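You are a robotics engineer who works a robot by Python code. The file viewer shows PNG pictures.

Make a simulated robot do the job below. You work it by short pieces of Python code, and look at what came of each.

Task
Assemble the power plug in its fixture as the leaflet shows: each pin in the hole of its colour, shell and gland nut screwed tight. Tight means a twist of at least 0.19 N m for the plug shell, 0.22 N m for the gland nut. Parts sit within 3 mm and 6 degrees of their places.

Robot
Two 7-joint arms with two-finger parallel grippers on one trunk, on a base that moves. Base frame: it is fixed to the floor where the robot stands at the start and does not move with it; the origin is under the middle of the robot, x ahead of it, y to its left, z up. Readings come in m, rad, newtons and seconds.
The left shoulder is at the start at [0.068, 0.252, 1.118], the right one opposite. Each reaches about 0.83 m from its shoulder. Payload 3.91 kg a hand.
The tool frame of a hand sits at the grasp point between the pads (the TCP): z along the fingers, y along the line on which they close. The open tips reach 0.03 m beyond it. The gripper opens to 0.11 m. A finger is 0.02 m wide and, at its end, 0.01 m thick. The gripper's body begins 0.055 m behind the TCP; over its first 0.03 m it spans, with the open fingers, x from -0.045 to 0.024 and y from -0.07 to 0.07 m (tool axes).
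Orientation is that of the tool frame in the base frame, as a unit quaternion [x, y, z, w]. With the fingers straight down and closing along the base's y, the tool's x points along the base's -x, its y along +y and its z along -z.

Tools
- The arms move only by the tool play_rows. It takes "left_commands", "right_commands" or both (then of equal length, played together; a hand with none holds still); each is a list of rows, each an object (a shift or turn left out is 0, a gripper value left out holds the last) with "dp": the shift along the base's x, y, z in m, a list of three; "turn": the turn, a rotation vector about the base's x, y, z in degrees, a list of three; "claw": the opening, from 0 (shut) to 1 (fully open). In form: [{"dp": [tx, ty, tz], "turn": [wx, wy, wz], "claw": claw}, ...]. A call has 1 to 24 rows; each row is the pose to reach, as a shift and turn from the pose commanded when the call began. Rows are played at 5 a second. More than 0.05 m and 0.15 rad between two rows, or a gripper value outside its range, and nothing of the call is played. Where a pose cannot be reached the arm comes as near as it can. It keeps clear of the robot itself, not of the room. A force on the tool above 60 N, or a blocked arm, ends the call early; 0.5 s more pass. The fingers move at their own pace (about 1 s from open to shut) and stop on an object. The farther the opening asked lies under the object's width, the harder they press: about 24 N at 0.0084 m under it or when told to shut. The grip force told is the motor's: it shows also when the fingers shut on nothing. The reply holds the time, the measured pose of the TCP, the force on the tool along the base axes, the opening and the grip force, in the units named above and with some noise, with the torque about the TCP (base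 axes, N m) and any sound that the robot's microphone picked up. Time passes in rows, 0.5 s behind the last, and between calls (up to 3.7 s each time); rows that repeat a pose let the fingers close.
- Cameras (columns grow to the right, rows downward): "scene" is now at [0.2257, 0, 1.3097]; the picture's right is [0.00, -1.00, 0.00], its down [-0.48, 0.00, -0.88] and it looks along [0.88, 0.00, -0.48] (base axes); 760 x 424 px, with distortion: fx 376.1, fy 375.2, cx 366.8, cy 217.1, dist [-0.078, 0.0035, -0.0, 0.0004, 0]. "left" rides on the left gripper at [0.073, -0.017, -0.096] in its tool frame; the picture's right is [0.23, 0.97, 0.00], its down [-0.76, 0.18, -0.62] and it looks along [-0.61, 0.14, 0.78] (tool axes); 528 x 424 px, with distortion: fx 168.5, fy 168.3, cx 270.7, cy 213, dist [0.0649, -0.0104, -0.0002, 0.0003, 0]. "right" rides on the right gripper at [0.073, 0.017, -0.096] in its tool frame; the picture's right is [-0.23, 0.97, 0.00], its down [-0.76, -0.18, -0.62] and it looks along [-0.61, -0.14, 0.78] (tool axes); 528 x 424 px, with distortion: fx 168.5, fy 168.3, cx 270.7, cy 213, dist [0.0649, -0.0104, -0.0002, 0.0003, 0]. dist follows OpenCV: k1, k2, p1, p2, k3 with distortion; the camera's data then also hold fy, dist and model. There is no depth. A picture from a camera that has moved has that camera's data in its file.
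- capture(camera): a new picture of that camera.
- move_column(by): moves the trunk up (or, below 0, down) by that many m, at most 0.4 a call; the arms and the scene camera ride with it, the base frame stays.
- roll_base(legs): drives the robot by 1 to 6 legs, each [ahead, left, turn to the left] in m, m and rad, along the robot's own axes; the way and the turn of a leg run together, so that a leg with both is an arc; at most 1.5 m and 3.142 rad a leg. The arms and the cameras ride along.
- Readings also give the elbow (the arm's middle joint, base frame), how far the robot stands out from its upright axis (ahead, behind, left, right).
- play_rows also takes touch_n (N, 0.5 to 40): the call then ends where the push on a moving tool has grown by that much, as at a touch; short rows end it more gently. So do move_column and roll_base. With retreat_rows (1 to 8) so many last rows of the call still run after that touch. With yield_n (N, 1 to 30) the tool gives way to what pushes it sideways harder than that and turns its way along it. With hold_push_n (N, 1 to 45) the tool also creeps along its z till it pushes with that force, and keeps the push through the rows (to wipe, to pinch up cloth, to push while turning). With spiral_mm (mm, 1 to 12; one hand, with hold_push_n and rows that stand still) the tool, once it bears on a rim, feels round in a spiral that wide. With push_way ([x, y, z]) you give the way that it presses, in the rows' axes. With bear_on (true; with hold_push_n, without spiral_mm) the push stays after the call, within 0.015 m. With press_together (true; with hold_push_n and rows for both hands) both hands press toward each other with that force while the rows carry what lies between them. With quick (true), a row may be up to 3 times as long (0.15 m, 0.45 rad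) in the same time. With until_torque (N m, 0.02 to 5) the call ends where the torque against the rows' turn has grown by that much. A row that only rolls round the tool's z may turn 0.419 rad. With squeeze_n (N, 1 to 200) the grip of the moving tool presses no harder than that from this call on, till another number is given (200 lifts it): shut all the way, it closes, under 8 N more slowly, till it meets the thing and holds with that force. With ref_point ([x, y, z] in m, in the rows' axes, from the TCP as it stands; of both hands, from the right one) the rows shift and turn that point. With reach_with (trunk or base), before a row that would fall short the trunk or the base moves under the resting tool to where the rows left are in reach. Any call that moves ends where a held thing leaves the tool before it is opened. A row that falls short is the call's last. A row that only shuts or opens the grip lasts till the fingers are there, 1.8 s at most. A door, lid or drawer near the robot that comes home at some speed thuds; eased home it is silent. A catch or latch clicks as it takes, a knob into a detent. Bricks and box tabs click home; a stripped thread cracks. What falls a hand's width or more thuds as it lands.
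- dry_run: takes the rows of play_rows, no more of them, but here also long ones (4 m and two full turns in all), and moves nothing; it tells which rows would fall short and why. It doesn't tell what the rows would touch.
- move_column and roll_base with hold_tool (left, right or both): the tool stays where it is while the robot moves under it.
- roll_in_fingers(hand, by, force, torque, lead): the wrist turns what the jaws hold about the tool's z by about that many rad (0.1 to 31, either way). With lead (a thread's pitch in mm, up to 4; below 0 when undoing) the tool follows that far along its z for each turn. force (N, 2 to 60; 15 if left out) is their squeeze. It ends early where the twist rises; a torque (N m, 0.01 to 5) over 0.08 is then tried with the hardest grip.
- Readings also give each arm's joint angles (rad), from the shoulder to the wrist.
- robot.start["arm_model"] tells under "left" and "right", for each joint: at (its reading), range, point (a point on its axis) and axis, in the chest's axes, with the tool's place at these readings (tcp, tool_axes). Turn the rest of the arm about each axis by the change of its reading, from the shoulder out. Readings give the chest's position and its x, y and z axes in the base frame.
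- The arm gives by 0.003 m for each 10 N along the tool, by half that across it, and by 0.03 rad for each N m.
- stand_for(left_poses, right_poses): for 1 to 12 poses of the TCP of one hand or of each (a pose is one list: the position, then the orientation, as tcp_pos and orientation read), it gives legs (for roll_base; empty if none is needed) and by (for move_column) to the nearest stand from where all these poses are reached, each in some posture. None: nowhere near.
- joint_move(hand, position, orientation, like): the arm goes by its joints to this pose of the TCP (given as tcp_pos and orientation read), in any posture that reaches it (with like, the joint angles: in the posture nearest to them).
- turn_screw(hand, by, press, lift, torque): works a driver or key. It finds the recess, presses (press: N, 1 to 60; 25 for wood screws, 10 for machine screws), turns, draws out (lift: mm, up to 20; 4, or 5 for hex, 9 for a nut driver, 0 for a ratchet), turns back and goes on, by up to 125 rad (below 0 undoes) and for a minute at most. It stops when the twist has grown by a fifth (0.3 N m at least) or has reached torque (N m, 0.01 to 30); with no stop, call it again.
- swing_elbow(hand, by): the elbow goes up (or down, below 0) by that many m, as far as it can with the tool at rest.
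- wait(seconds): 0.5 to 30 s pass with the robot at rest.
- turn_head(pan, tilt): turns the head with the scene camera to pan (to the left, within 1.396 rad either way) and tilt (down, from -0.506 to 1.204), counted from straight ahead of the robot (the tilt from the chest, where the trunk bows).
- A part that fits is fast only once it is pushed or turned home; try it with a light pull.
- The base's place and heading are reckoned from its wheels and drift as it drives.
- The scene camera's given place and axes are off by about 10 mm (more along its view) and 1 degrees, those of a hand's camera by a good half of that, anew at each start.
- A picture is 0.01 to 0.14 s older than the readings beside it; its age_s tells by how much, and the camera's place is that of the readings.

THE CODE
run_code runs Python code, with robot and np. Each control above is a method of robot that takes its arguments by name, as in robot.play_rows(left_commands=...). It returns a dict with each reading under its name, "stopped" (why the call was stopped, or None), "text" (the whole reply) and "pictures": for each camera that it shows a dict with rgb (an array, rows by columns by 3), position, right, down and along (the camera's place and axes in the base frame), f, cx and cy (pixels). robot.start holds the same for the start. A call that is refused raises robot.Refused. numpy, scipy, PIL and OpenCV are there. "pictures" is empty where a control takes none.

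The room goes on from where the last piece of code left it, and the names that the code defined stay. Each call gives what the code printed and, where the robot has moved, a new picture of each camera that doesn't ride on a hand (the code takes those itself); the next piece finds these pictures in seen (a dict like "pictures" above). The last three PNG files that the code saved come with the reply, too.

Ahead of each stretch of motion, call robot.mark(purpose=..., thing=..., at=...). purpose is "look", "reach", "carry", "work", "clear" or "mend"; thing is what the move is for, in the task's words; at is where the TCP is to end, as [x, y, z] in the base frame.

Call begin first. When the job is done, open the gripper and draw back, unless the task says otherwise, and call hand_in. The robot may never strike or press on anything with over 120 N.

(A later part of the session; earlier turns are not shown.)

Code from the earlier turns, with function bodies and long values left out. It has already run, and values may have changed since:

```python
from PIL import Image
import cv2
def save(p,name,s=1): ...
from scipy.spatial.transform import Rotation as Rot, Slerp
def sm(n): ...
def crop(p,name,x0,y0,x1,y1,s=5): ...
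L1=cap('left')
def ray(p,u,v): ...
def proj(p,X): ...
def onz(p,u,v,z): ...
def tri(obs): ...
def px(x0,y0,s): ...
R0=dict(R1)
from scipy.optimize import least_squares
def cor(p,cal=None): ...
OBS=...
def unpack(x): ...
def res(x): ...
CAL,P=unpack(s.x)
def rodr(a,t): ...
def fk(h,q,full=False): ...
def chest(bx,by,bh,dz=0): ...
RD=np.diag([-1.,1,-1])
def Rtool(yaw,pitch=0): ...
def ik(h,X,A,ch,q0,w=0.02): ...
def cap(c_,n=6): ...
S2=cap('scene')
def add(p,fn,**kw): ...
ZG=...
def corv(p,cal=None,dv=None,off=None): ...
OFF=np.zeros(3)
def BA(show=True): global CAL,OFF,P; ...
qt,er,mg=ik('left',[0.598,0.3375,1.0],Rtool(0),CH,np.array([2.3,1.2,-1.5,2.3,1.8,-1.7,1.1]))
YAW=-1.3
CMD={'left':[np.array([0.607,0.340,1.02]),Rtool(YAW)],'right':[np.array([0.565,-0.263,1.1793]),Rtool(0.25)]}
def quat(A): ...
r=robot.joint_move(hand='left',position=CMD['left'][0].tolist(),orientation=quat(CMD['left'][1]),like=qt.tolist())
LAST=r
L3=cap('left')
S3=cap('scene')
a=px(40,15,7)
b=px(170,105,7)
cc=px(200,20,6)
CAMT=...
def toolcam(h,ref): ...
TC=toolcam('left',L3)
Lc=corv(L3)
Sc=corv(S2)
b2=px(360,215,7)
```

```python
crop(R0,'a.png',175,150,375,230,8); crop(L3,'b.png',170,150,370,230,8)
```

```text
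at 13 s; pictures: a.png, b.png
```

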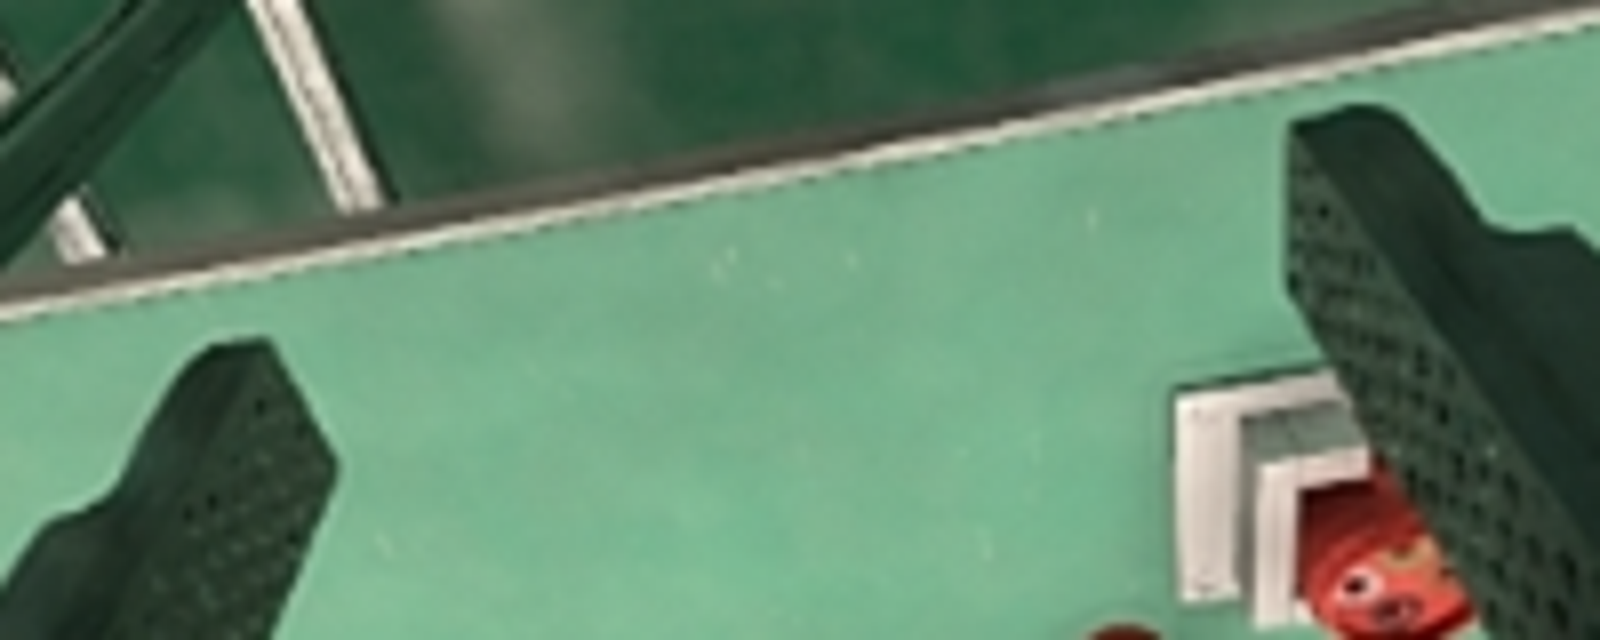

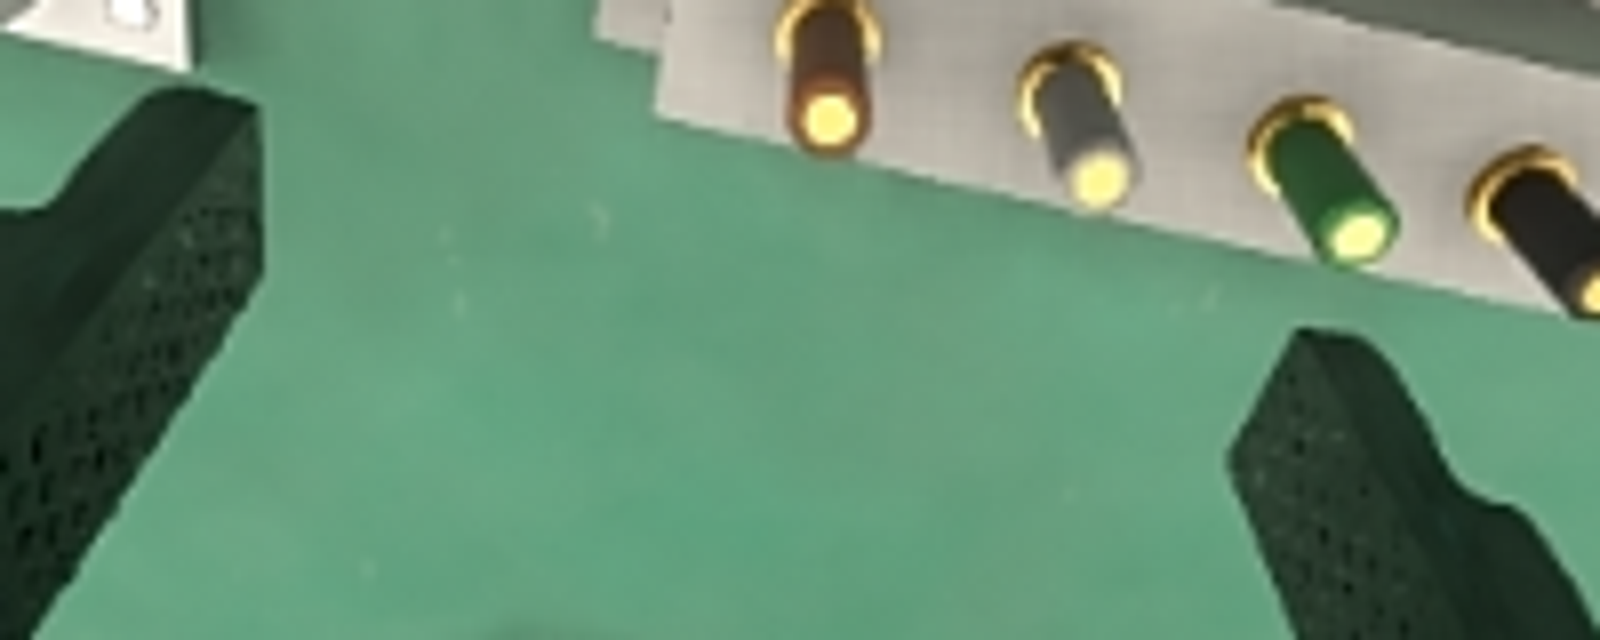

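```python
def nomcam(sg):
    s_=0.2275; c_=np.sqrt(1-s_**2); ct=0.7822; st=np.sqrt(1-ct**2)
    rad=np.array([c_,-sg*s_,0]); right=np.array([sg*s_,c_,0]); along=-rad*st+np.array([0,0,ct]); down=np.cross(along,right)
    return np.array([0.073,-sg*0.01706,-0.0957]),np.stack([right,down,along],1)
CAMT={'left':nomcam(1),'right':nomcam(-1)}
def toolraw(h):
    p={k:L3[k] for k in('f','fy','cx','cy','dist')}; p['cam']=h; p['position']=CAMT[h][0]; p['right'],p['down'],p['along']=CAMT[h][1].T; return p
a=px(175,150,8); b=px(170,150,8); w_=0.0093
TIPS={'left':(np.array([[w_,-.0549,.03],[-w_,-.0549,.03],[w_,.0549,.03],[-w_,.0549,.03]]),np.array([b(260,104),b(265,274),b(1298,326),b(1225,457)])),
      'right':(np.array([[w_,-.055,.03],[-w_,-.055,.03],[w_,.055,.03],[-w_,.055,.03]]),np.array([a(268,338),a(342,467),a(1289,122),a(1285,292)]))}
def BA(show=True):
    global CAL,P,OFF
    names=[n for n in OBS if len(OBS[n])>1]; views=[]
    for n in names:
        for o in OBS[n]:
            if not any(o[0] is v for v in views): views.append(o[0])
    idx=[[(j,o[1],o[2]) for j,n in enumerate(names) for o in OBS[n] if o[0] is v] for v in views]
    idx=[(np.array([i[0] for i in I]),np.array([i[1:] for i in I])) for I in idx]
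    nv=len(views); ZI=[[names.index(n) for n in g if n in names] for g in ZG]; zo=np.array([0.003 if n=='corner' else 0 for n in names])
    def un(x): return {k:x[6*i:6*i+6] for i,k in enumerate(['scene','left','right'])},x[18:21],x[21:21+6*nv].reshape(-1,6),x[21+6*nv:].reshape(-1,3)
    def rs(x):
        cal,off,dv,PP=un(x); r=[]
        for v,d_,(I,uv) in zip(views,dv,idx): r.append(((proj(corv(v,cal,d_,off),PP[I])-uv)/0.2).ravel())
        for h in TIPS: r.append(((proj(cor(toolraw(h),cal),TIPS[h][0])-TIPS[h][1])/0.3).ravel())
        for k in cal:
            s=1 if k=='scene' else 0.55
            r+=[cal[k][:3]/(0.012*s),cal[k][3:]/(0.008*s)]
        r+=[off/0.005,(dv[:,:3]/0.001).ravel(),(dv[:,3:]/0.0008).ravel()]
        for g in ZI:
            if g: z=PP[g,2]+zo[g]; r.append((z-z.mean())/0.0002)
        return np.concatenate(r)
    x0=np.concatenate([CAL['scene'],CAL['left'],CAL['right'],OFF]+[v.get('dv',np.zeros(6)) for v in views]+[P[n] if n in P else tri([(corv(o[0]),o[1],o[2]) for o in OBS[n]])[0] for n in names])
    s=least_squares(rs,x0,loss='soft_l1',f_scale=1.5,x_scale=0.003)
    CAL,OFF,dv,PP=un(s.x); P={n:PP[j] for j,n in enumerate(names)}
    for v,d_,(I,uv) in zip(views,dv,idx):
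        v['dv']=d_; er=proj(corv(v),PP[I])-uv; w=np.argmax(np.linalg.norm(er,axis=1))
        if show: print(v['cam'],np.round(d_*1000,1),'rms',round(np.sqrt(np.mean(er**2)),2),names[I[w]],np.round(er[w],2))
    if show:
        print(CAL,OFF)
        for h in TIPS: print(h,np.round(proj(cor(toolraw(h)),TIPS[h][0])-TIPS[h][1],2).ravel())
def tcp_of(p):
    q=corv(p); t=cor(toolraw(p['cam']))
    A=np.stack([q['right'],q['down'],q['along']],1)@np.stack([t['right'],t['down'],t['along']],1).T
    return q['position']-A@t['position'],A
BA()
for n in P: print(n,P[n])
print(tcp_of(L3))
```

```text
scene [ 0.5  0.3 -0.7 -0.1  0.3  0.3] rms 0.23 rackNL [-0.05 -0.87]
left [-0.2  0.1 -0.5 -0.3 -0.5  0.2] rms 0.13 fixNL [-0.06 -0.43]
right [ 0.7 -0.3  0.6  0.3  0.9  1.8] rms 0.24 corner [0.01 0.72]
scene [-0.  -0.5  0.7  0.2 -0.2 -0.4] rms 0.15 rackFR [-0.05 -0.39]
left [-0.   0.2  0.5  0.1 -0.3 -0.4] rms 0.2 rackNR [-0.58  0.01]
left [-0.2 -0.4  0.5  0.2  0.2 -1.4] rms 0.13 fixNL [0.46 0.09]
right [-0.8  0.2  0.6  0.2 -0.7  0.3] rms 0.28 corner [0.13 1.13]
right [ 0.1 -0.2 -3.4 -0.8  0.4 -0.1] rms 0.35 seal [ 1.17 -0.02]
{'scene': array([-0.0004,  0.0038,  0.0077,  0.0002,  0.0075,  0.014 ]), 'left': array([-0.0072,  0.0047, -0.0006,  0.0013,  0.0017, -0.0017]), 'right': array([-0.0128, -0.0078, -0.0021,  0.0013, -0.0002, -0.0045])} [ 0.0054 -0.0035  0.0068]
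left [-0.   -0.01 -0.07 -0.48  0.05  0.21  0.11  0.37]
right [ 0.2   0.09 -0.05  0.05 -0.21  0.21  0.03 -0.88]
black [0.6119 0.463  0.9361]
green [0.6107 0.423  0.936 ]
grey [0.6097 0.3831 0.936 ]
brown [0.609  0.3433 0.9359]
rackNL [0.583  0.5034 0.8505]
rackNR [0.5787 0.3043 0.8501]
rtNL [0.5925 0.4889 0.9012]
rtNR [0.5893 0.3192 0.9012]
rtFR [0.6284 0.3182 0.9011]
fixNL [0.5524 0.2296 0.851 ]
fixNR [0.5493 0.0994 0.8512]
fixFR [0.6587 0.0973 0.8507]
ftNR [0.562  0.1214 0.8838]
ftFR [0.647  0.1199 0.8836]
ftNL [0.564  0.2071 0.8836]
seal [ 0.5264 -0.445   0.8571]
nut [0.694  0.0708 0.8698]
disc [0.8421 0.3115 0.8553]
shell [0.9555 0.239  0.9398]
hgrey [0.6049 0.1479 0.9099]
hblack [0.6205 0.1631 0.9099]
hbrown [0.6052 0.1793 0.91  ]
corner [ 0.418  -0.4774  0.8475]
rtFL [0.6328 0.4879 0.9012]
rackFR [0.6377 0.303  0.8506]
hgreen [0.5896 0.1641 0.91  ]
fixFL [0.6619 0.2271 0.8507]
ftFL [0.6492 0.2051 0.8838]
(array([0.6083, 0.3384, 1.0187]), array([[-0.9997,  0.0234,  0.0001],
       [ 0.0234,  0.9997, -0.0041],
       [-0.0002, -0.0041, -1.    ]]))
at 13 s; pictures: none, as the robot has not moved
```

```python
from scipy.ndimage import map_coordinates, gaussian_filter1d
GR={'left':1.0,'right':1.0}
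def brief(r,h):
    print('t',r['clock'],'stop:',r['stopped'],'| tcp',r[h+'_tcp_pos'],'q',r[h+'_orientation'],'F',r[h+'_ft_force'],'T',r[h+'_wrist_torque'],'w',r[h+'_gripper_width'],'gf',r[h+'_finger_force'],'j',r[h+'_joint angles'])
    for l in r['text'].split('\n'):
        if not l.startswith(('clock','left_','right_','trunk','robot x','stands','chest','head')) or 'mean' in l: print('   ',l)
def path(h,wps,A=None,claw=None,v=0.16,n=None,rnd=0.03,cspan=(0,1),tspan=(0,1)):
    X0,A0=CMD[h]; pts=[X0]+[np.array(w,float) for w in wps]
    dense=[pts[0]]
    for i in range(1,len(pts)-1):
        a_,b_,c_=pts[i-1],pts[i],pts[i+1]; la=np.linalg.norm(b_-a_); lc=np.linalg.norm(c_-b_)
        rr=rnd[i-1] if hasattr(rnd,'__len__') else rnd
        p0=b_+(a_-b_)/la*min(rr,la*(0.9 if i==1 else 0.5)); p2=b_+(c_-b_)/lc*min(rr,lc*(0.9 if i==len(pts)-2 else 0.5))
        for t in np.linspace(0,1,12): dense.append((1-t)**2*p0+2*t*(1-t)*b_+t*t*p2)
    dense.append(pts[-1]); dense=np.array(dense)
    sl=np.concatenate([[0],np.cumsum(np.linalg.norm(np.diff(dense,axis=0),axis=1))])
    rv=np.zeros(3) if A is None else Rot.from_matrix(A@A0.T).as_rotvec()
    if n is None: n=int(min(24,max(3,np.ceil(sl[-1]/v*5*1.3)+1,np.ceil(np.linalg.norm(rv)/0.14*1.35/(tspan[1]-tspan[0])))))
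    t=np.arange(1,n+1)/n; s=0.45*t+0.55*sm(n); rows=[]
    for si in s:
        X=np.array([np.interp(si*sl[-1],sl,dense[:,k]) for k in range(3)])
        row={'dp':(X-X0).tolist()}
        if A is not None: row['turn']=(np.degrees(rv)*np.clip((si-tspan[0])/(tspan[1]-tspan[0]),0,1)).tolist()
        if claw is not None and si>cspan[0]: row['claw']=float(GR[h]+(claw-GR[h])*np.clip((si-cspan[0])/(cspan[1]-cspan[0]),0,1))
        rows.append(row)
    return rows
def play(h,rows,**kw):
    global LAST
    r=robot.play_rows(**{h+'_commands':rows},**kw); LAST=r
    if r['stopped'] or 'hold_push_n' in kw or 'yield_n' in kw:
        CMD[h][0]=np.array(r[h+'_tcp_pos']); print('(commanded pose reset from the reading)')
    else: CMD[h][0]=CMD[h][0]+rows[-1].get('dp',[0,0,0])
    CMD[h][1]=Rot.from_rotvec(np.radians(rows[-1].get('turn',[0,0,0]))).as_matrix()@CMD[h][1]
    for w in rows:
        if 'claw' in w: GR[h]=w['claw']
    brief(r,h); return r
def go(h,wps,A=None,claw=None,v=0.16,n=None,rnd=0.03,cspan=(0,1),tspan=(0,1),**kw):
    return play(h,path(h,wps,A,claw,v,n,rnd,cspan,tspan),**kw)
robot.mark(purpose="reach",thing="brown pin",at=[0.609,0.343,0.946])
go('left',[[0.6087,0.3438,0.978]],claw=0.26,n=5,cspan=(0,0.6))
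L4=cap('left'); crop(L4,'a.png',170,105,400,230,7); print(tcp_of(L4)[0])
```

```text
t 14.5 stop: None | tcp [0.6073, 0.3449, 0.9786] q [0.012, 1.0, -0.002, 0.0] F [0.1, -0.4, -0.1] T [0.02, 0.02, -0.02] w 0.0285 gf 0.1 j [2.075, 1.248, -1.393, 2.417, 1.717, -1.689, 1.15]
    left joints allow a turn about the tool's z of: [4.014, -1.745]
[0.6098 0.3427 0.9783]
at 14 s; pictures: scene, a.png
```

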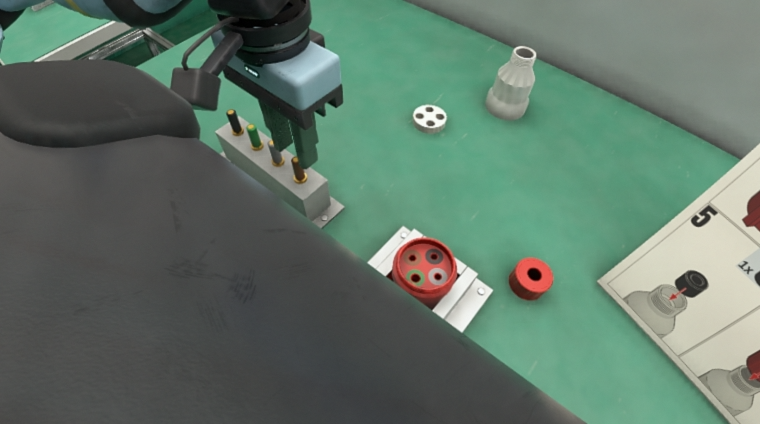

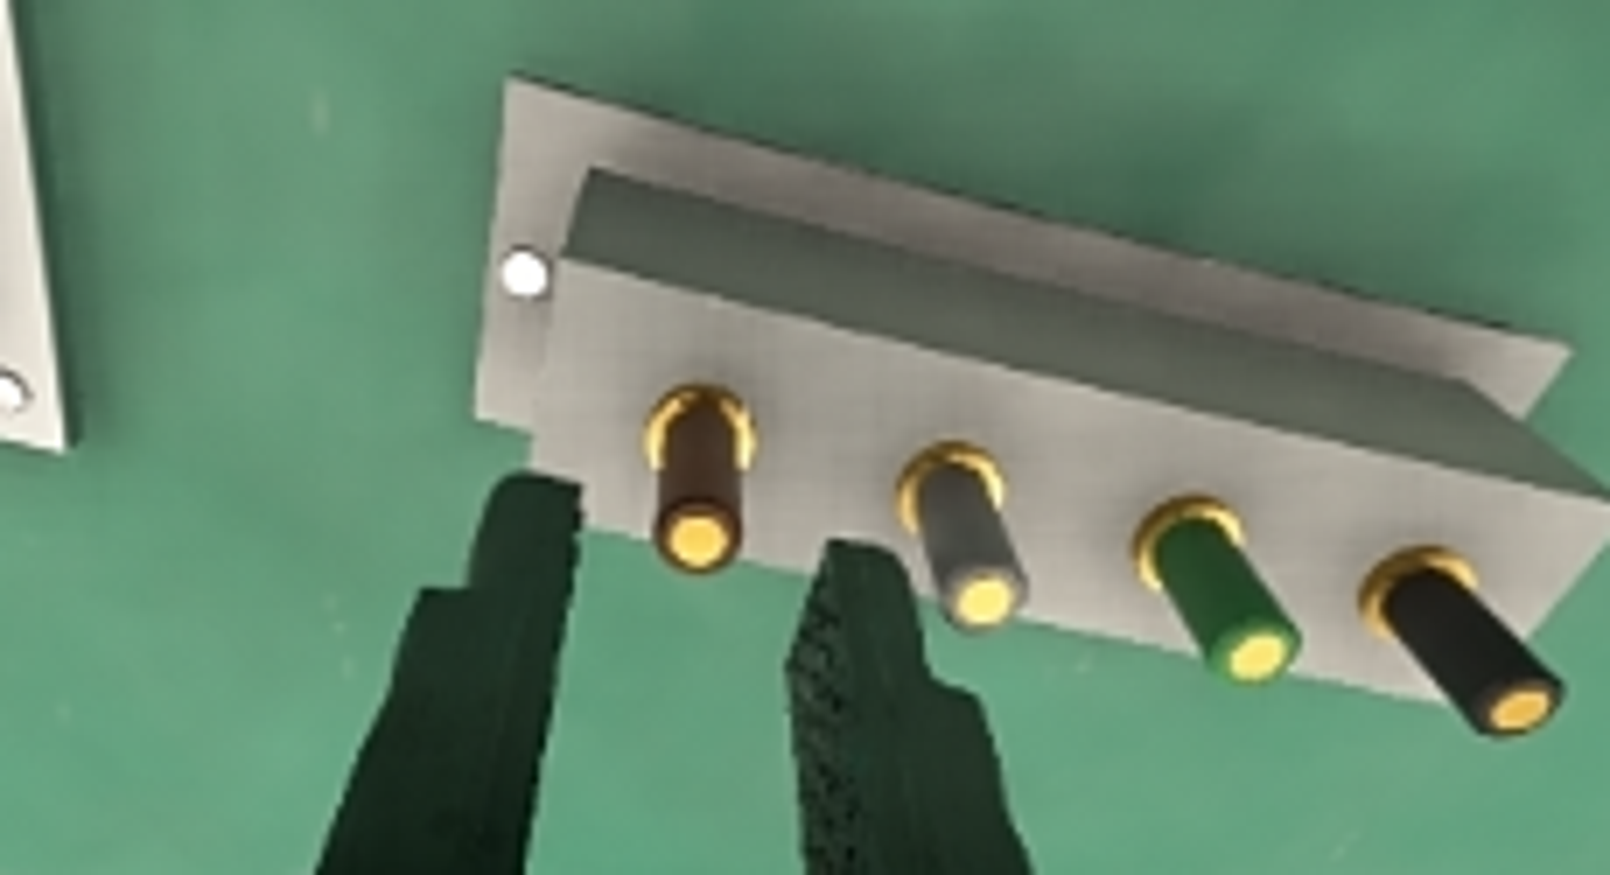

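```python
b=px(170,105,7)
add(L4,b,brown=(698,539),grey=(983,598),green=(1257,655),black=(1518,709),rackNR=(507,76),rackNL=(1577,349),rackFR=(473,417),rtNR=(558,257),fixFL=(66,453))
TIPS['left']=(np.vstack([TIPS['left'][0],[[w_,-.01425,.03],[w_,.01425,.03],[-w_,.01425,.03]]]),np.vstack([TIPS['left'][1],[b(582,485),b(828,538),b(783,665)]]))
BA(); print(tcp_of(L4),tcp_of(L3)[0],P['brown'],P['hbrown'])
def circ(C,r,n=40,a0=0,a1=360):
    t=np.radians(np.linspace(a0,a1,n,endpoint=False)); u=np.stack([np.cos(t),np.sin(t),0*t],1)
    return np.array(C)+r*u,np.stack([-u[:,1],u[:,0],0*t],1)
def seg(A,B,n=20):
    t=np.linspace(0.08,0.92,n)[:,None]; d_=np.array(B)-A
    return A+t*d_,np.tile(d_/np.linalg.norm(d_),(n,1))
def cat(L): return np.vstack([l[0] for l in L]),np.vstack([l[1] for l in L])
def edges(p,uv,nr,rng,thr=7):
    s=np.arange(-rng-1,rng+1.01,0.1); pts=uv[:,None]+s[None,:,None]*nr[:,None]
    if 'sp' not in p:
        from scipy.ndimage import spline_filter
        p['sp']=[spline_filter(p['rgb'][...,k].astype(float)) for k in range(3)]
    pr=np.stack([map_coordinates(p['sp'][k],[pts[...,1],pts[...,0]],order=3,prefilter=False,mode='mirror') for k in range(3)],-1)
    g=np.linalg.norm(gaussian_filter1d(pr,3,axis=1,order=1),axis=-1)[:,10:-10]*10; s=s[10:-10]
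    j=(g*(1-0.3*(s/rng)**2)).argmax(1)
    for _ in range(6):
        jj=np.clip(j,1,len(s)-2); I=np.arange(len(j)); j=np.where(g[I,jj+1]>g[I,jj],jj+1,np.where(g[I,jj-1]>g[I,jj],jj-1,jj))
    H,W=p['rgb'].shape[:2]
    ok=(j>0)&(j<len(s)-1)&(g[np.arange(len(j)),j]>thr)&(uv[:,0]>3)&(uv[:,0]<W-4)&(uv[:,1]>3)&(uv[:,1]<H-4)
    return uv+s[j][:,None]*nr,ok
def efit(p,fn,x0,prior=None,rngs=(3,2,1.5,1.2),mask=None):
    # fn(x)->(camera,points,tangents)
    x=np.array(x0,float)
    for rng in rngs:
        cam,X,Tn=fn(x); uv=proj(cam,X); t=proj(cam,X+Tn*1e-4)-uv; t/=np.linalg.norm(t,axis=1)[:,None]; nr=np.stack([t[:,1],-t[:,0]],1)
        e_,ok=edges(p,uv,nr,rng)
        if mask is not None: ok&=mask(uv)
        def rs(y):
            cam,X,_=fn(y); r=(((proj(cam,X)-e_)*nr).sum(1))[ok]/0.2
            return r if prior is None else np.concatenate([r,(y-x0)/prior])
        s=least_squares(rs,x,loss='cauchy' if rng<2 else 'soft_l1',x_scale=0.001); x=s.x
    r=s.fun[:ok.sum()]*0.2
    return x,(int(ok.sum()),len(ok),round(float(np.median(np.abs(r))),2))
def draw(p,cam,X,name,s=8,m=12,box=None):
    uv=proj(cam,X); H,W=p['rgb'].shape[:2]
    x0,y0,x1,y1=box or (max(0,int(uv[:,0].min())-m),max(0,int(uv[:,1].min())-m),min(W,int(uv[:,0].max())+m),min(H,int(uv[:,1].max())+m))
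    im=np.array(Image.fromarray(p['rgb']).crop((x0,y0,x1,y1)).resize(((x1-x0)*s,(y1-y0)*s),Image.BICUBIC))
    for u,v in uv:
        if abs(u)<2000 and abs(v)<2000: cv2.circle(im,(int(round((u-x0+.5)*s-.5)),int(round((v-y0+.5)*s-.5))),2,(0,255,255),-1)
    Image.fromarray(im).save(name); print(name,'origin',x0,y0,'scale',s)
HN=['hbrown','hgrey','hgreen','hblack']
for v in (S2,L3,L4):
    for n in HN:
        x,i=efit(v,lambda x:(corv(v),*circ([x[0],x[1],P[n][2]],x[2])),[*P[n][:2],0.0045 if n=='hgreen' else 0.0034],rngs=(1.2,1,1))
        x2,i2=efit(v,lambda x:(corv(v),*circ([x[0],x[1],P[n][2]],x[2])),[*P[n][:2],0.0092],rngs=(1.5,1,1))
        print(n,x*1000,i,x2*1000,i2)
```

```text
scene [ 0.6  0.3 -0.5 -0.1  0.4  0.2] rms 0.24 rackNL [-0.04 -0.93]
left [-0.2  0.  -0.7 -0.2 -0.7  0.3] rms 0.13 fixNL [-0.08 -0.44]
right [ 0.5 -0.3  0.6  0.3  0.9  2. ] rms 0.24 corner [0.   0.74]
scene [-0.1 -0.5  0.6  0.3 -0.2 -0.4] rms 0.16 rackFR [-0.2  -0.45]
left [-0.2  0.1  0.1  0.2 -0.4 -0. ] rms 0.19 rtNR [-0.57 -0.19]
left [-0.2 -0.5 -0.   0.4  0.1 -0.8] rms 0.12 fixNL [0.46 0.08]
left [ 0.2  0.3  1.1 -0.4  0.1 -1.4] rms 0.17 fixFL [ 0.53 -0.19]
right [-0.7  0.2  0.7  0.2 -0.6  0.4] rms 0.28 corner [0.14 1.15]
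right [ 0.2 -0.2 -3.7 -0.7  0.6  0.1] rms 0.35 seal [ 1.17 -0.02]
{'scene': array([-0.0003,  0.004 ,  0.0078,  0.0002,  0.0073,  0.0138]), 'left': array([-0.0075,  0.005 , -0.0009,  0.0013,  0.0015, -0.0015]), 'right': array([-0.0129, -0.0077, -0.002 ,  0.0013, -0.0002, -0.0046])} [ 0.0057 -0.0033  0.0065]
left [-0.09  0.03 -0.16 -0.41  0.17  0.33  0.2   0.5   1.27  0.28 -0.54 -0.11
 -0.08 -0.47]
right [ 0.21  0.08 -0.04  0.04 -0.24  0.2   0.01 -0.9 ]
(array([0.6094, 0.3428, 0.9769]), array([[-0.9997,  0.0235, -0.0011],
       [ 0.0235,  0.9997, -0.0048],
       [ 0.001 , -0.0049, -1.    ]])) [0.6085 0.3383 1.0193] [0.6092 0.3433 0.9364] [0.6054 0.1792 0.9104]
hbrown [605.1895 179.312    3.2003] (40, 40, 0.09) [605.5922 179.3323   8.9938] (35, 40, 0.07)
hgrey [604.8766 148.0625   3.5922] (40, 40, 0.09) [604.8956 148.2259   9.3097] (40, 40, 0.1)
hgreen [589.6821 163.9838   4.3228] (40, 40, 0.1) [589.703  164.1557   8.9916] (38, 40, 0.09)
hblack [620.358  163.2227   2.9935] (40, 40, 0.1) [620.7862 163.3702   8.9418] (40, 40, 0.09)
hbrown [605.6329 179.0116   3.7499] (40, 40, 0.11) [605.8737 178.9759   9.0851] (36, 40, 0.11)
hgrey [605.0646 147.6659   3.9515] (40, 40, 0.09) [605.0833 147.7737   9.2256] (40, 40, 0.03)
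hgreen [589.8289 163.6998   4.7904] (40, 40, 0.09) [589.9772 163.7168   9.0239] (38, 40, 0.1)
hblack [620.6305 163.4971   3.194 ] (40, 40, 0.08) [620.9392 162.8565   9.0293] (40, 40, 0.09)
hbrown [605.7837 178.7799   3.608 ] (36, 40, 0.11) [605.8428 179.4662   9.3092] (37, 40, 0.19)
hgrey [605.2079 147.9889   4.0349] (40, 40, 0.09) [605.2138 147.9847   9.1811] (40, 40, 0.09)
hgreen [590.0245 164.0814   4.9699] (38, 40, 0.09) [590.0675 163.8713   9.0767] (32, 40, 0.11)
hblack [620.5614 163.4867   3.6072] (33, 40, 0.18) [621.0999 163.1499   9.0666] (40, 40, 0.1)
at 14 s; pictures: none, as the robot has not moved
```

```python
def grip_rows(rows,cl=0.0):
    rows=list(rows); e_=dict(rows[-1]); e_['claw']=cl; return rows+[e_]
r=play('left',grip_rows(path('left',[[0.6085,0.3444,0.947]],n=4)))
L5=cap('left'); crop(L5,'a.png',170,105,400,250,7)
def withdv(p,x): return corv(p,dv=x)
def loc_rack(p,pins,name=None):
    X,Tn=cat([seg(P['rtNR'],P['rtNL'],40),seg(P['rackNR'],P['rackFR'],12),seg(P['rackNR'],P['rackNL'],20),seg(P['rtNL'],P['rtFL'],12),seg(P['fixNL'],P['fixFL'],15),seg(P['fixNL'],P['fixNR'],15)]+[circ(P[n],0.0036,16) for n in pins])
    x,i=efit(p,lambda x:(corv(p,dv=x),X,Tn),np.zeros(6),prior=np.array([.0003]*3+[.002]*3)); p['dv']=x
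    if name: draw(p,corv(p),X,name,3)
    T_,A_=tcp_of(p); print('loc',np.round(x*1000,1),i,'tcp',T_,'z',A_[:,2],'minus cmd',np.round((T_-CMD[p['cam']][0])*1000,1)); return T_,A_
loc_rack(L5,['brown','grey','green','black'],'b.png')
```

```text
t 16.2 stop: None | tcp [0.6098, 0.3444, 0.9472] q [0.012, 1.0, -0.002, -0.001] F [-0.1, 0.3, -0.4] T [0.03, -0.01, -0.03] w 0.0106 gf 24.0 j [1.998, 1.257, -1.433, 2.428, 1.618, -1.634, 1.143]
    left joints allow a turn about the tool's z of: [4.014, -1.745]
b.png origin 0 0 scale 3
loc [-0.   0.  -1.4  1.1  0.1 -1.9] (170, 178, 0.19) tcp [0.6099 0.3429 0.9452] z [-0.0014 -0.0029 -1.    ] minus cmd [ 1.4 -1.5 -1.8]
at 16 s; pictures: scene, a.png, b.png
```

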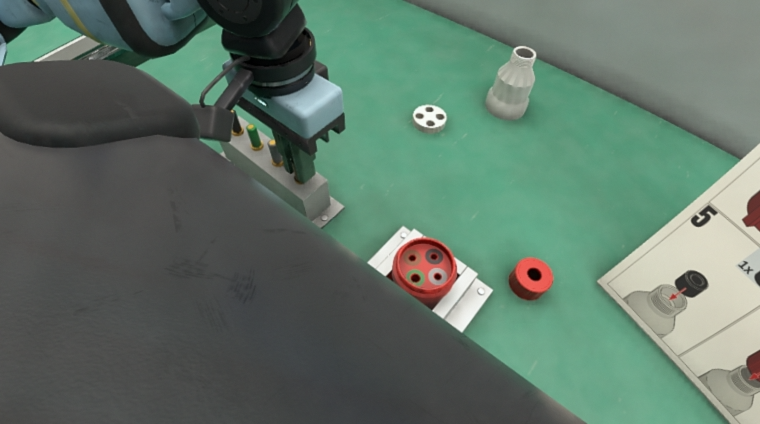

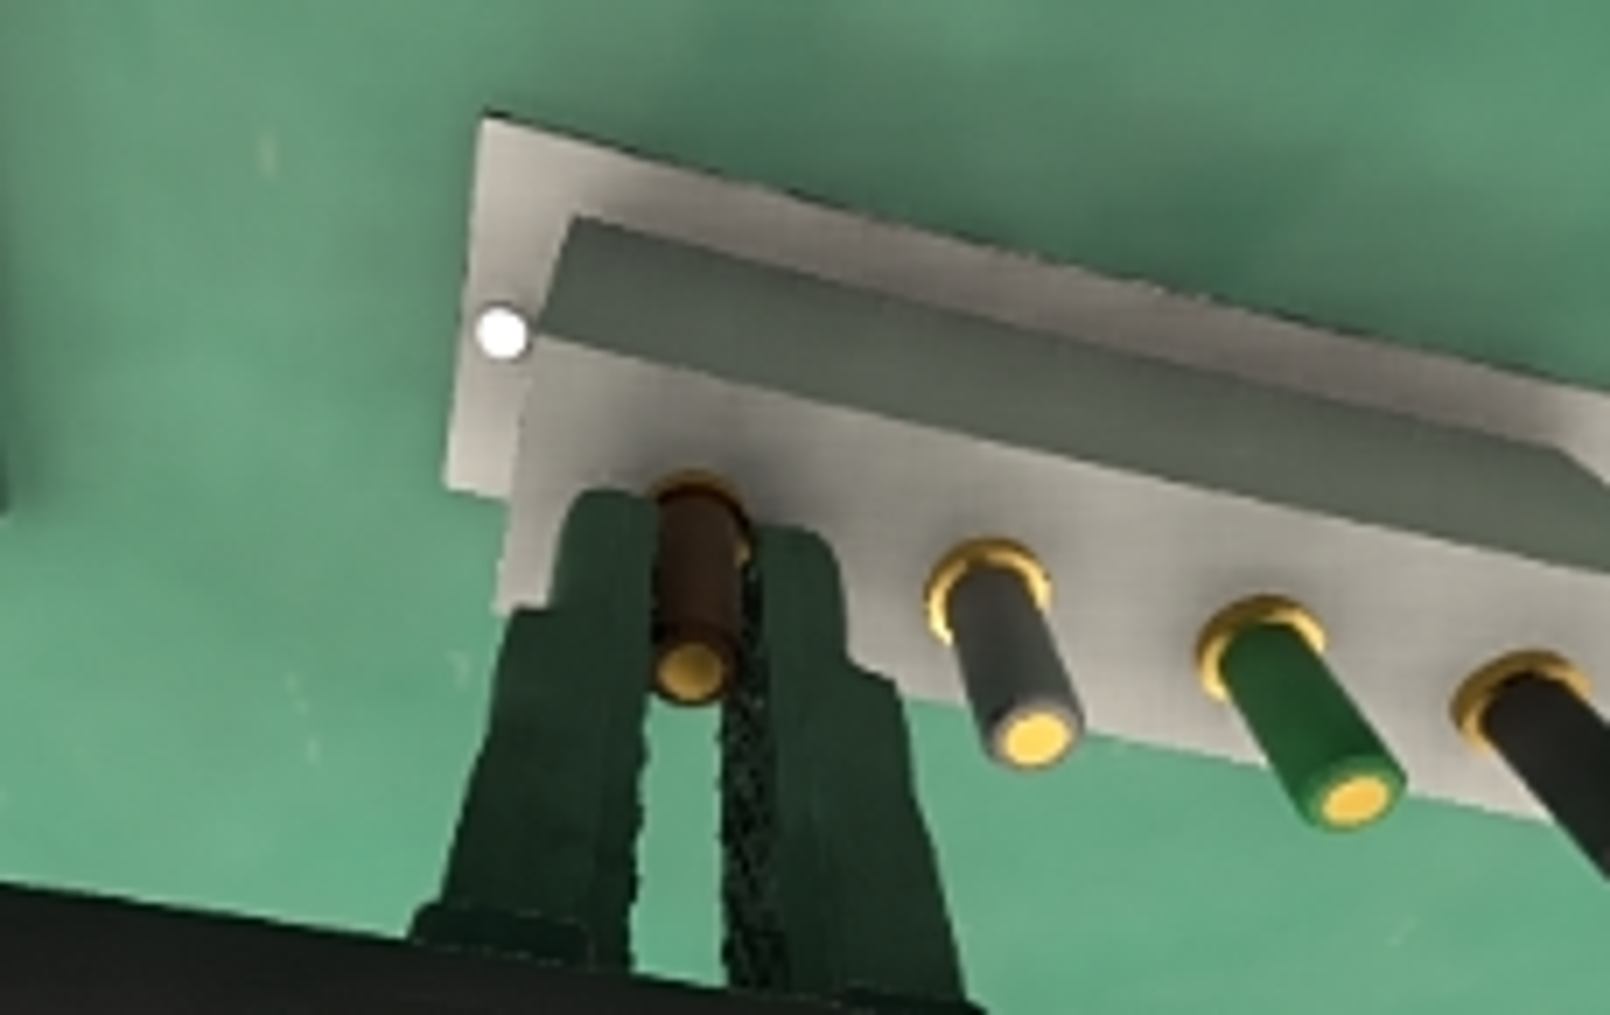

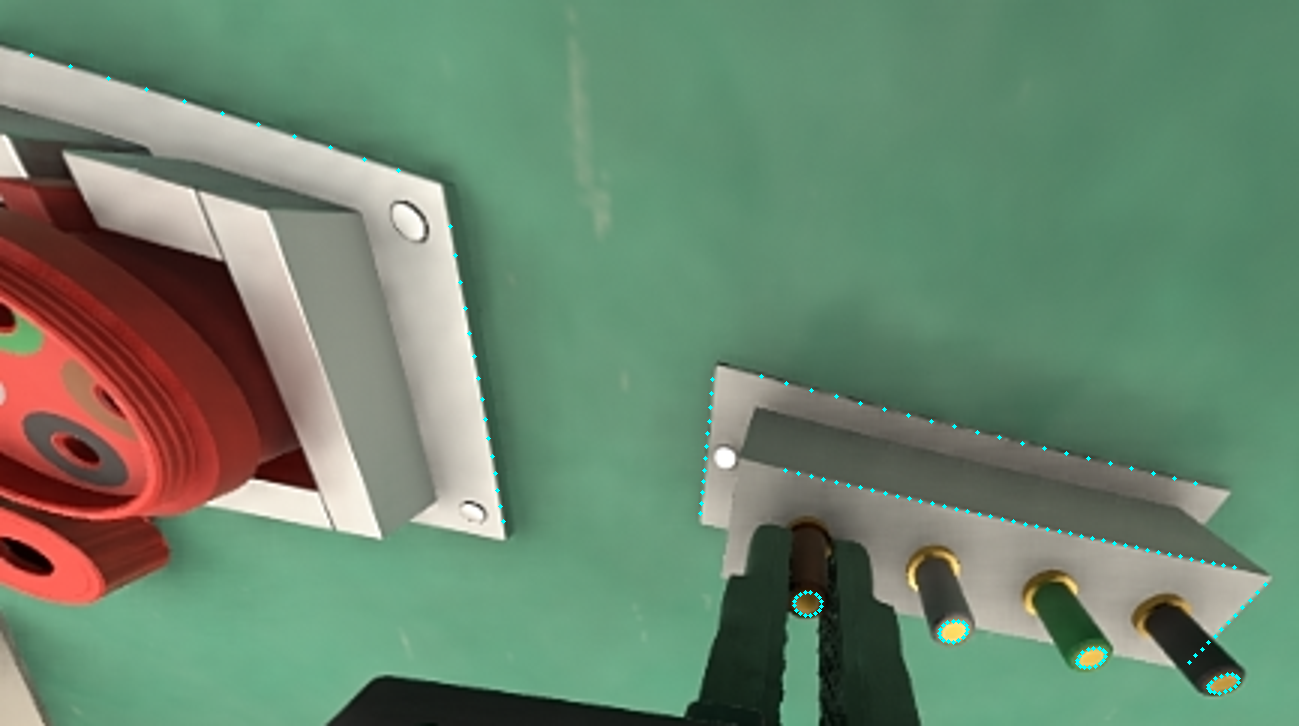

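```python
T_,A_=tcp_of(L5); PINOFF=P['brown']-T_; print(PINOFF)
robot.mark(purpose="carry",thing="brown pin",at=[0.605,0.180,0.956])
r=go('left',[[0.6085,0.3444,1.03],[0.6046,0.1802,1.02]],rnd=0.03)
L6=cap('left'); crop(L6,'a.png',170,90,400,250,7)
HC=np.array([0.6054,0.1636,0.9104]); 
def holes(C=None,yaw=-1.3):
    C=HC if C is None else C
    return {n:C+0.01555*np.array([np.cos(np.radians(a_+yaw)),np.sin(np.radians(a_+yaw)),0]) for n,a_ in zip(['black','brown','green','grey'],[0,90,180,270])}
```

```text
[-0.0007  0.0003 -0.0088]
t 18.9 stop: None | tcp [0.6049, 0.1794, 1.0199] q [0.012, 1.0, -0.001, -0.001] F [-0.8, -0.5, 0.3] T [0.02, -0.01, 0.02] w 0.0106 gf 24.0 j [2.227, 0.649, -1.403, 2.307, 1.847, -1.677, 1.656]
    left joints allow a turn about the tool's z of: [4.712, -1.396]
at 19 s; pictures: scene, a.png
```

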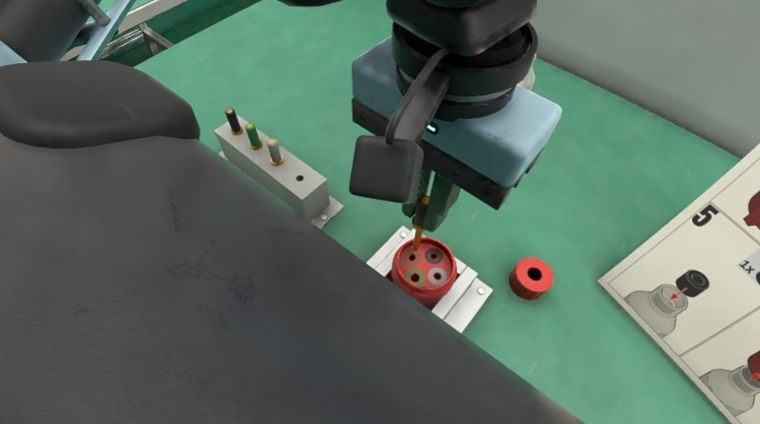

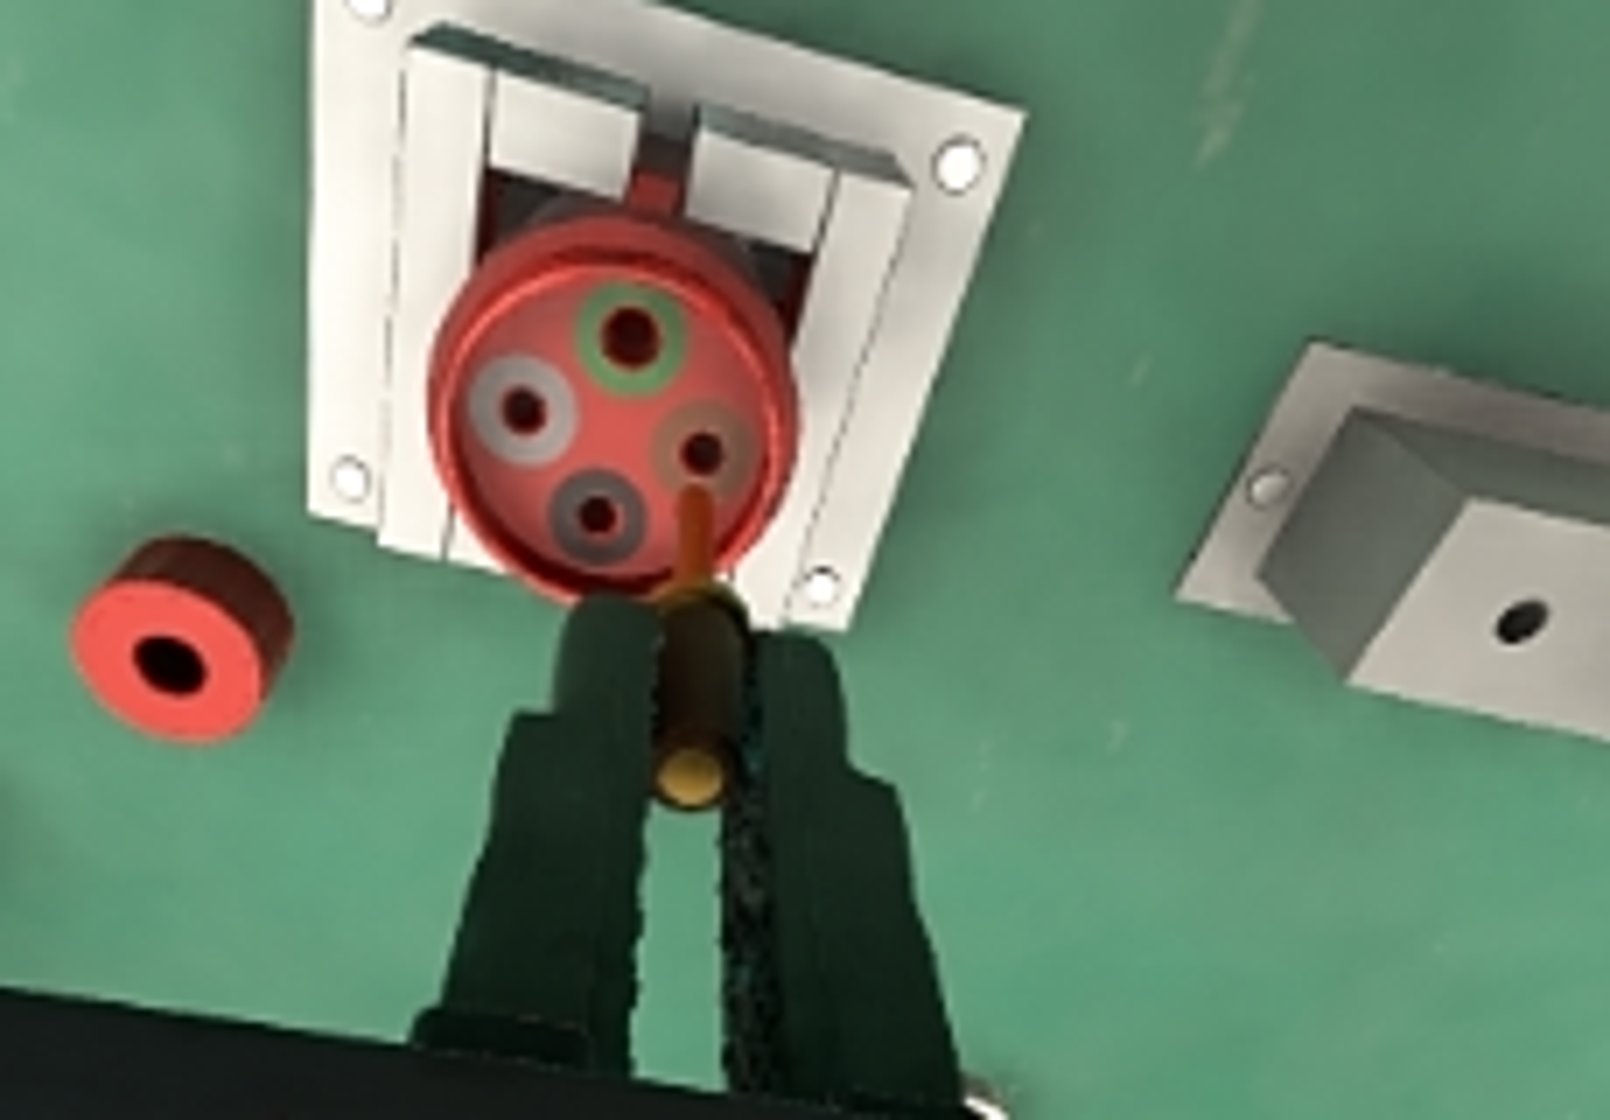

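```python
b=px(170,90,7)
add(L6,b,fixNL=(1029,113),fixFR=(307,513),fixFL=(846,632),ftNR=(411,46),ftNL=(913,189),ftFR=(378,544),hgreen=(632,337),hgrey=(524,409),hblack=(597,516),hbrown=(703,452),nut=(169,664),rackNR=(1312,343),rackFR=(1172,600),rtNR=(1472,497),rtFR=(1345,683))
BA(False); print(CAL['left'],tcp_of(L6)[0],[P[n] for n in HN]); HC=np.mean([P[n] for n in HN],0)
def loc_plug(p,rings,name=None,C=None):
    H=holes(C); cv=[seg(P['fixNL'],P['fixFL'],15),seg(P['fixNL'],P['fixNR'],15),seg(P['fixNR'],P['fixFR'],15)]
    for n in rings: cv+=[circ(H[n],0.00905,30)]
    X,Tn=cat(cv)
    x,i=efit(p,lambda x:(corv(p,dv=x),X,Tn),np.zeros(6),prior=np.array([.0003]*3+[.002]*3)); p['dv']=x
    if name: draw(p,corv(p),X,name,6)
    if p['cam']=='scene': print('loc',np.round(x*1000,1),i); return
    T_,A_=tcp_of(p); print('loc',np.round(x*1000,1),i,'tcp',T_,'z',A_[:,2],'minus cmd',np.round((T_-CMD[p['cam']][0])*1000,1)); return T_,A_
T_,A_=loc_plug(L6,['green','grey','black','brown'])
S4=cap('scene'); loc_plug(S4,['green','grey','black','brown']); crop(S4,'a.png',380,185,470,300,9)
TC=cor(toolraw('left'))
for z in [0.0088]: print('top',onz(TC,*b(690,775),z))
for z in [0.07,0.075,0.08,0.085,0.09]: print('tip',onz(TC,*b(697,500),z))
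print('rack hole',onz(corv(L6),*b(1521,622),P['rtNR'][2]),P['brown'])
```

```text
[-0.007   0.0048 -0.0006  0.0013  0.0016 -0.0014] [0.606  0.1779 1.0189] [array([0.6051, 0.1792, 0.9109]), array([0.6047, 0.148 , 0.9107]), array([0.5894, 0.164 , 0.9108]), array([0.6204, 0.1631, 0.9108])]
loc [-0.2 -0.1 -0.1  1.2  0.4 -2.1] (156, 165, 0.1) tcp [0.606  0.1781 1.0182] z [-0.0012 -0.0008 -1.    ] minus cmd [ 1.4 -2.1 -1.8]
loc [ 0.  -0.   0.1  1.  -0.3 -1.7] (132, 165, 0.11)
top [ 0.001  -0.0003  0.0088]
tip [ 0.0072 -0.0012  0.07  ]
tip [ 0.0052 -0.0007  0.075 ]
tip [ 0.0033 -0.0003  0.08  ]
tip [0.0013 0.0001 0.085 ]
tip [-0.0007  0.0006  0.09  ]
rack hole [0.6089 0.3431 0.9024] [0.6088 0.3432 0.9369]
at 19 s; pictures: a.png
```

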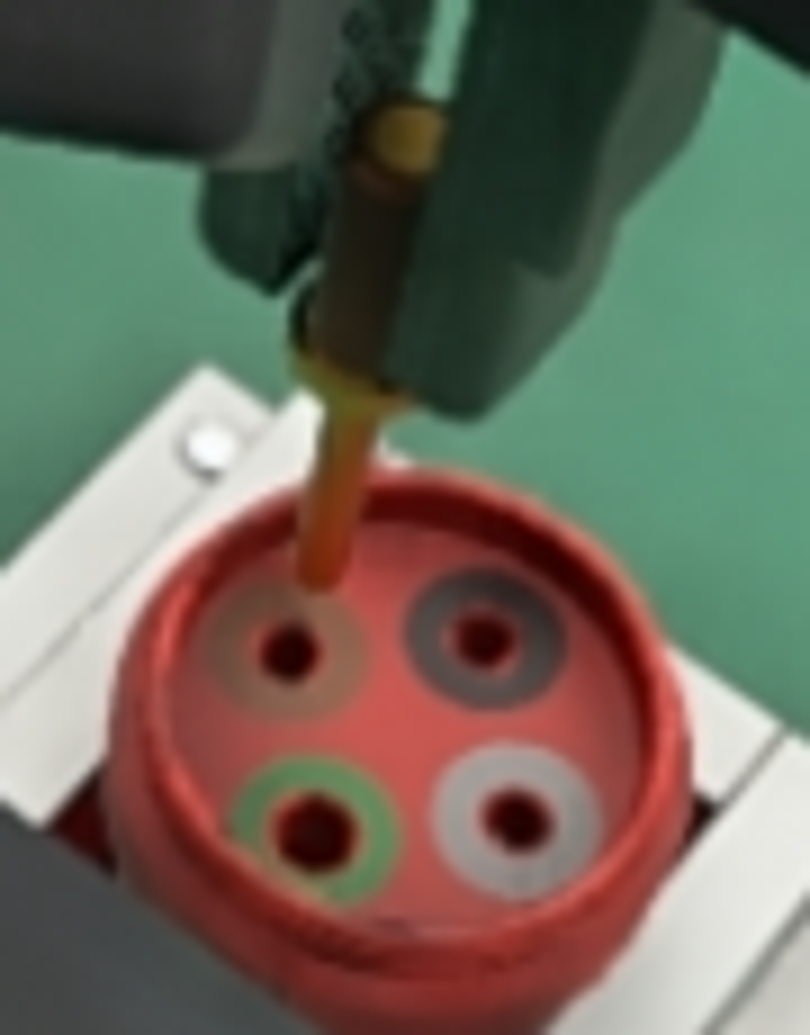

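```python
s_=px(380,185,9); print(tri([(corv(L6),*b(697,500)),(corv(S4),*s_(322,568))]))
r=go('left',[[0.6049,0.1813,1.002]],n=3)
L7=cap('left'); S5=cap('scene')
def two(pl,ps,name='a.png',bl=(230,125,300,215),bs=(385,205,465,295),s=9):
    i1=crop(pl,name,*bl,s); i2=crop(ps,name,*bs,s); im=Image.new('RGB',(i1.width+i2.width,max(i1.height,i2.height))); im.paste(i1,(0,0)); im.paste(i2,(i1.width,0)); im.save(name)
two(L7,S5)
T_,A_=loc_plug(L7,['green','grey','black','brown']); print(T_+A_@[0.001,0,0.086],holes()['brown'])
```

```text
(array([0.6066, 0.1783, 0.9291]), [np.float64(0.0003955135358446795), np.float64(0.0003955135358448884)])
t 19.7 stop: None | tcp [0.6042, 0.1809, 1.0018] q [0.012, 1.0, -0.002, -0.001] F [0.5, 0.0, -0.2] T [-0.01, 0.0, 0.0] w 0.0106 gf 24.2 j [2.19, 0.658, -1.429, 2.325, 1.794, -1.658, 1.656]
    left joints allow a turn about the tool's z of: [4.712, -1.396]
loc [-0.1 -0.1  0.1  0.5  0.2 -1.6] (154, 165, 0.1) tcp [0.6065 0.1795 1.0002] z [-0.0009 -0.0033 -1.    ] minus cmd [ 1.6 -1.8 -1.8]
[0.6054 0.1792 0.9142] [0.6052 0.1791 0.9108]
at 20 s; pictures: scene, a.png
```

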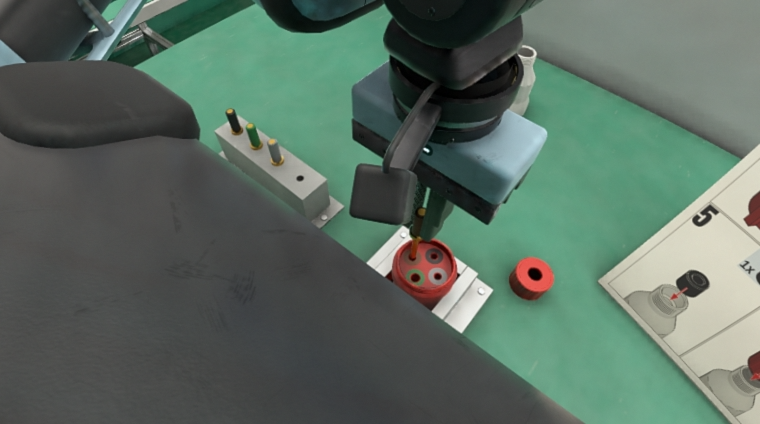

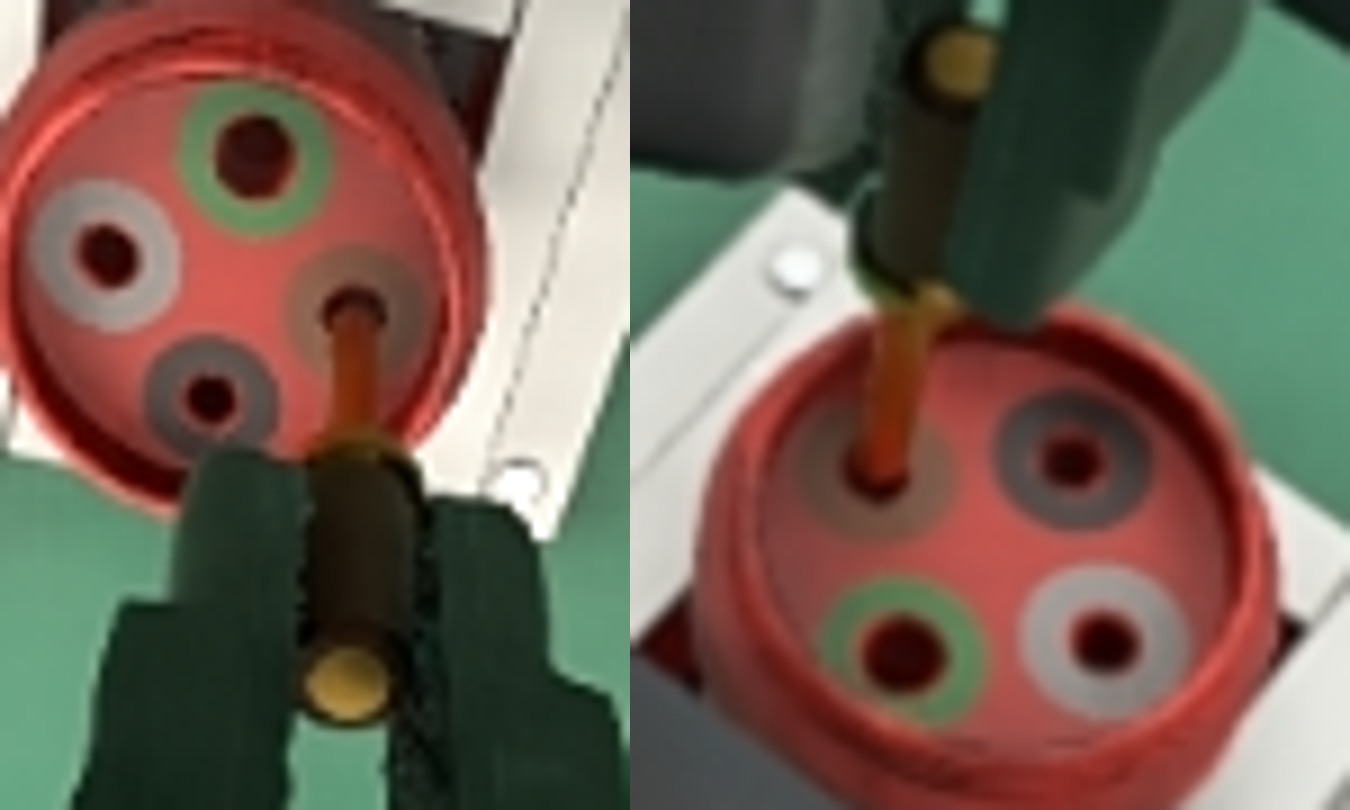

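```python
robot.mark(purpose="work",thing="brown pin",at=[0.605,0.181,0.955])
r=go('left',[[0.6048,0.1813,0.9530]],n=10,touch_n=6)
L8=cap('left'); S6=cap('scene'); two(L8,S6,bl=(205,125,300,215))
T_,A_=loc_plug(L8,['green','grey'])
```

```text
(commanded pose reset from the reading)
t 22.7 stop: stopped in row 10 (left hand): the force on the tool changed by as much as was asked; the commanded pose now lies on the row's line, as far along as the tool got | tcp [0.6047, 0.181, 0.9564] q [0.012, 1.0, -0.002, -0.001] F [1.2, 0.2, 0.6] T [0.01, 0.01, -0.01] w 0.0106 gf 23.9 j [2.098, 0.663, -1.501, 2.353, 1.653, -1.614, 1.663]
    left joints allow a turn about the tool's z of: [4.538, -1.396]
    stopped in row 10 (left hand): the force on the tool changed by as much as was asked; the commanded pose now lies on the row's line, as far along as the tool got
loc [  0.1 -10.8   0.   -2.7  -1.   -2.5] (104, 105, 0.11) tcp [0.6051 0.1792 0.9546] z [ 0.0103 -0.0028 -0.9999] minus cmd [ 0.4 -1.8 -1.8]
at 23 s; pictures: scene, a.png
```

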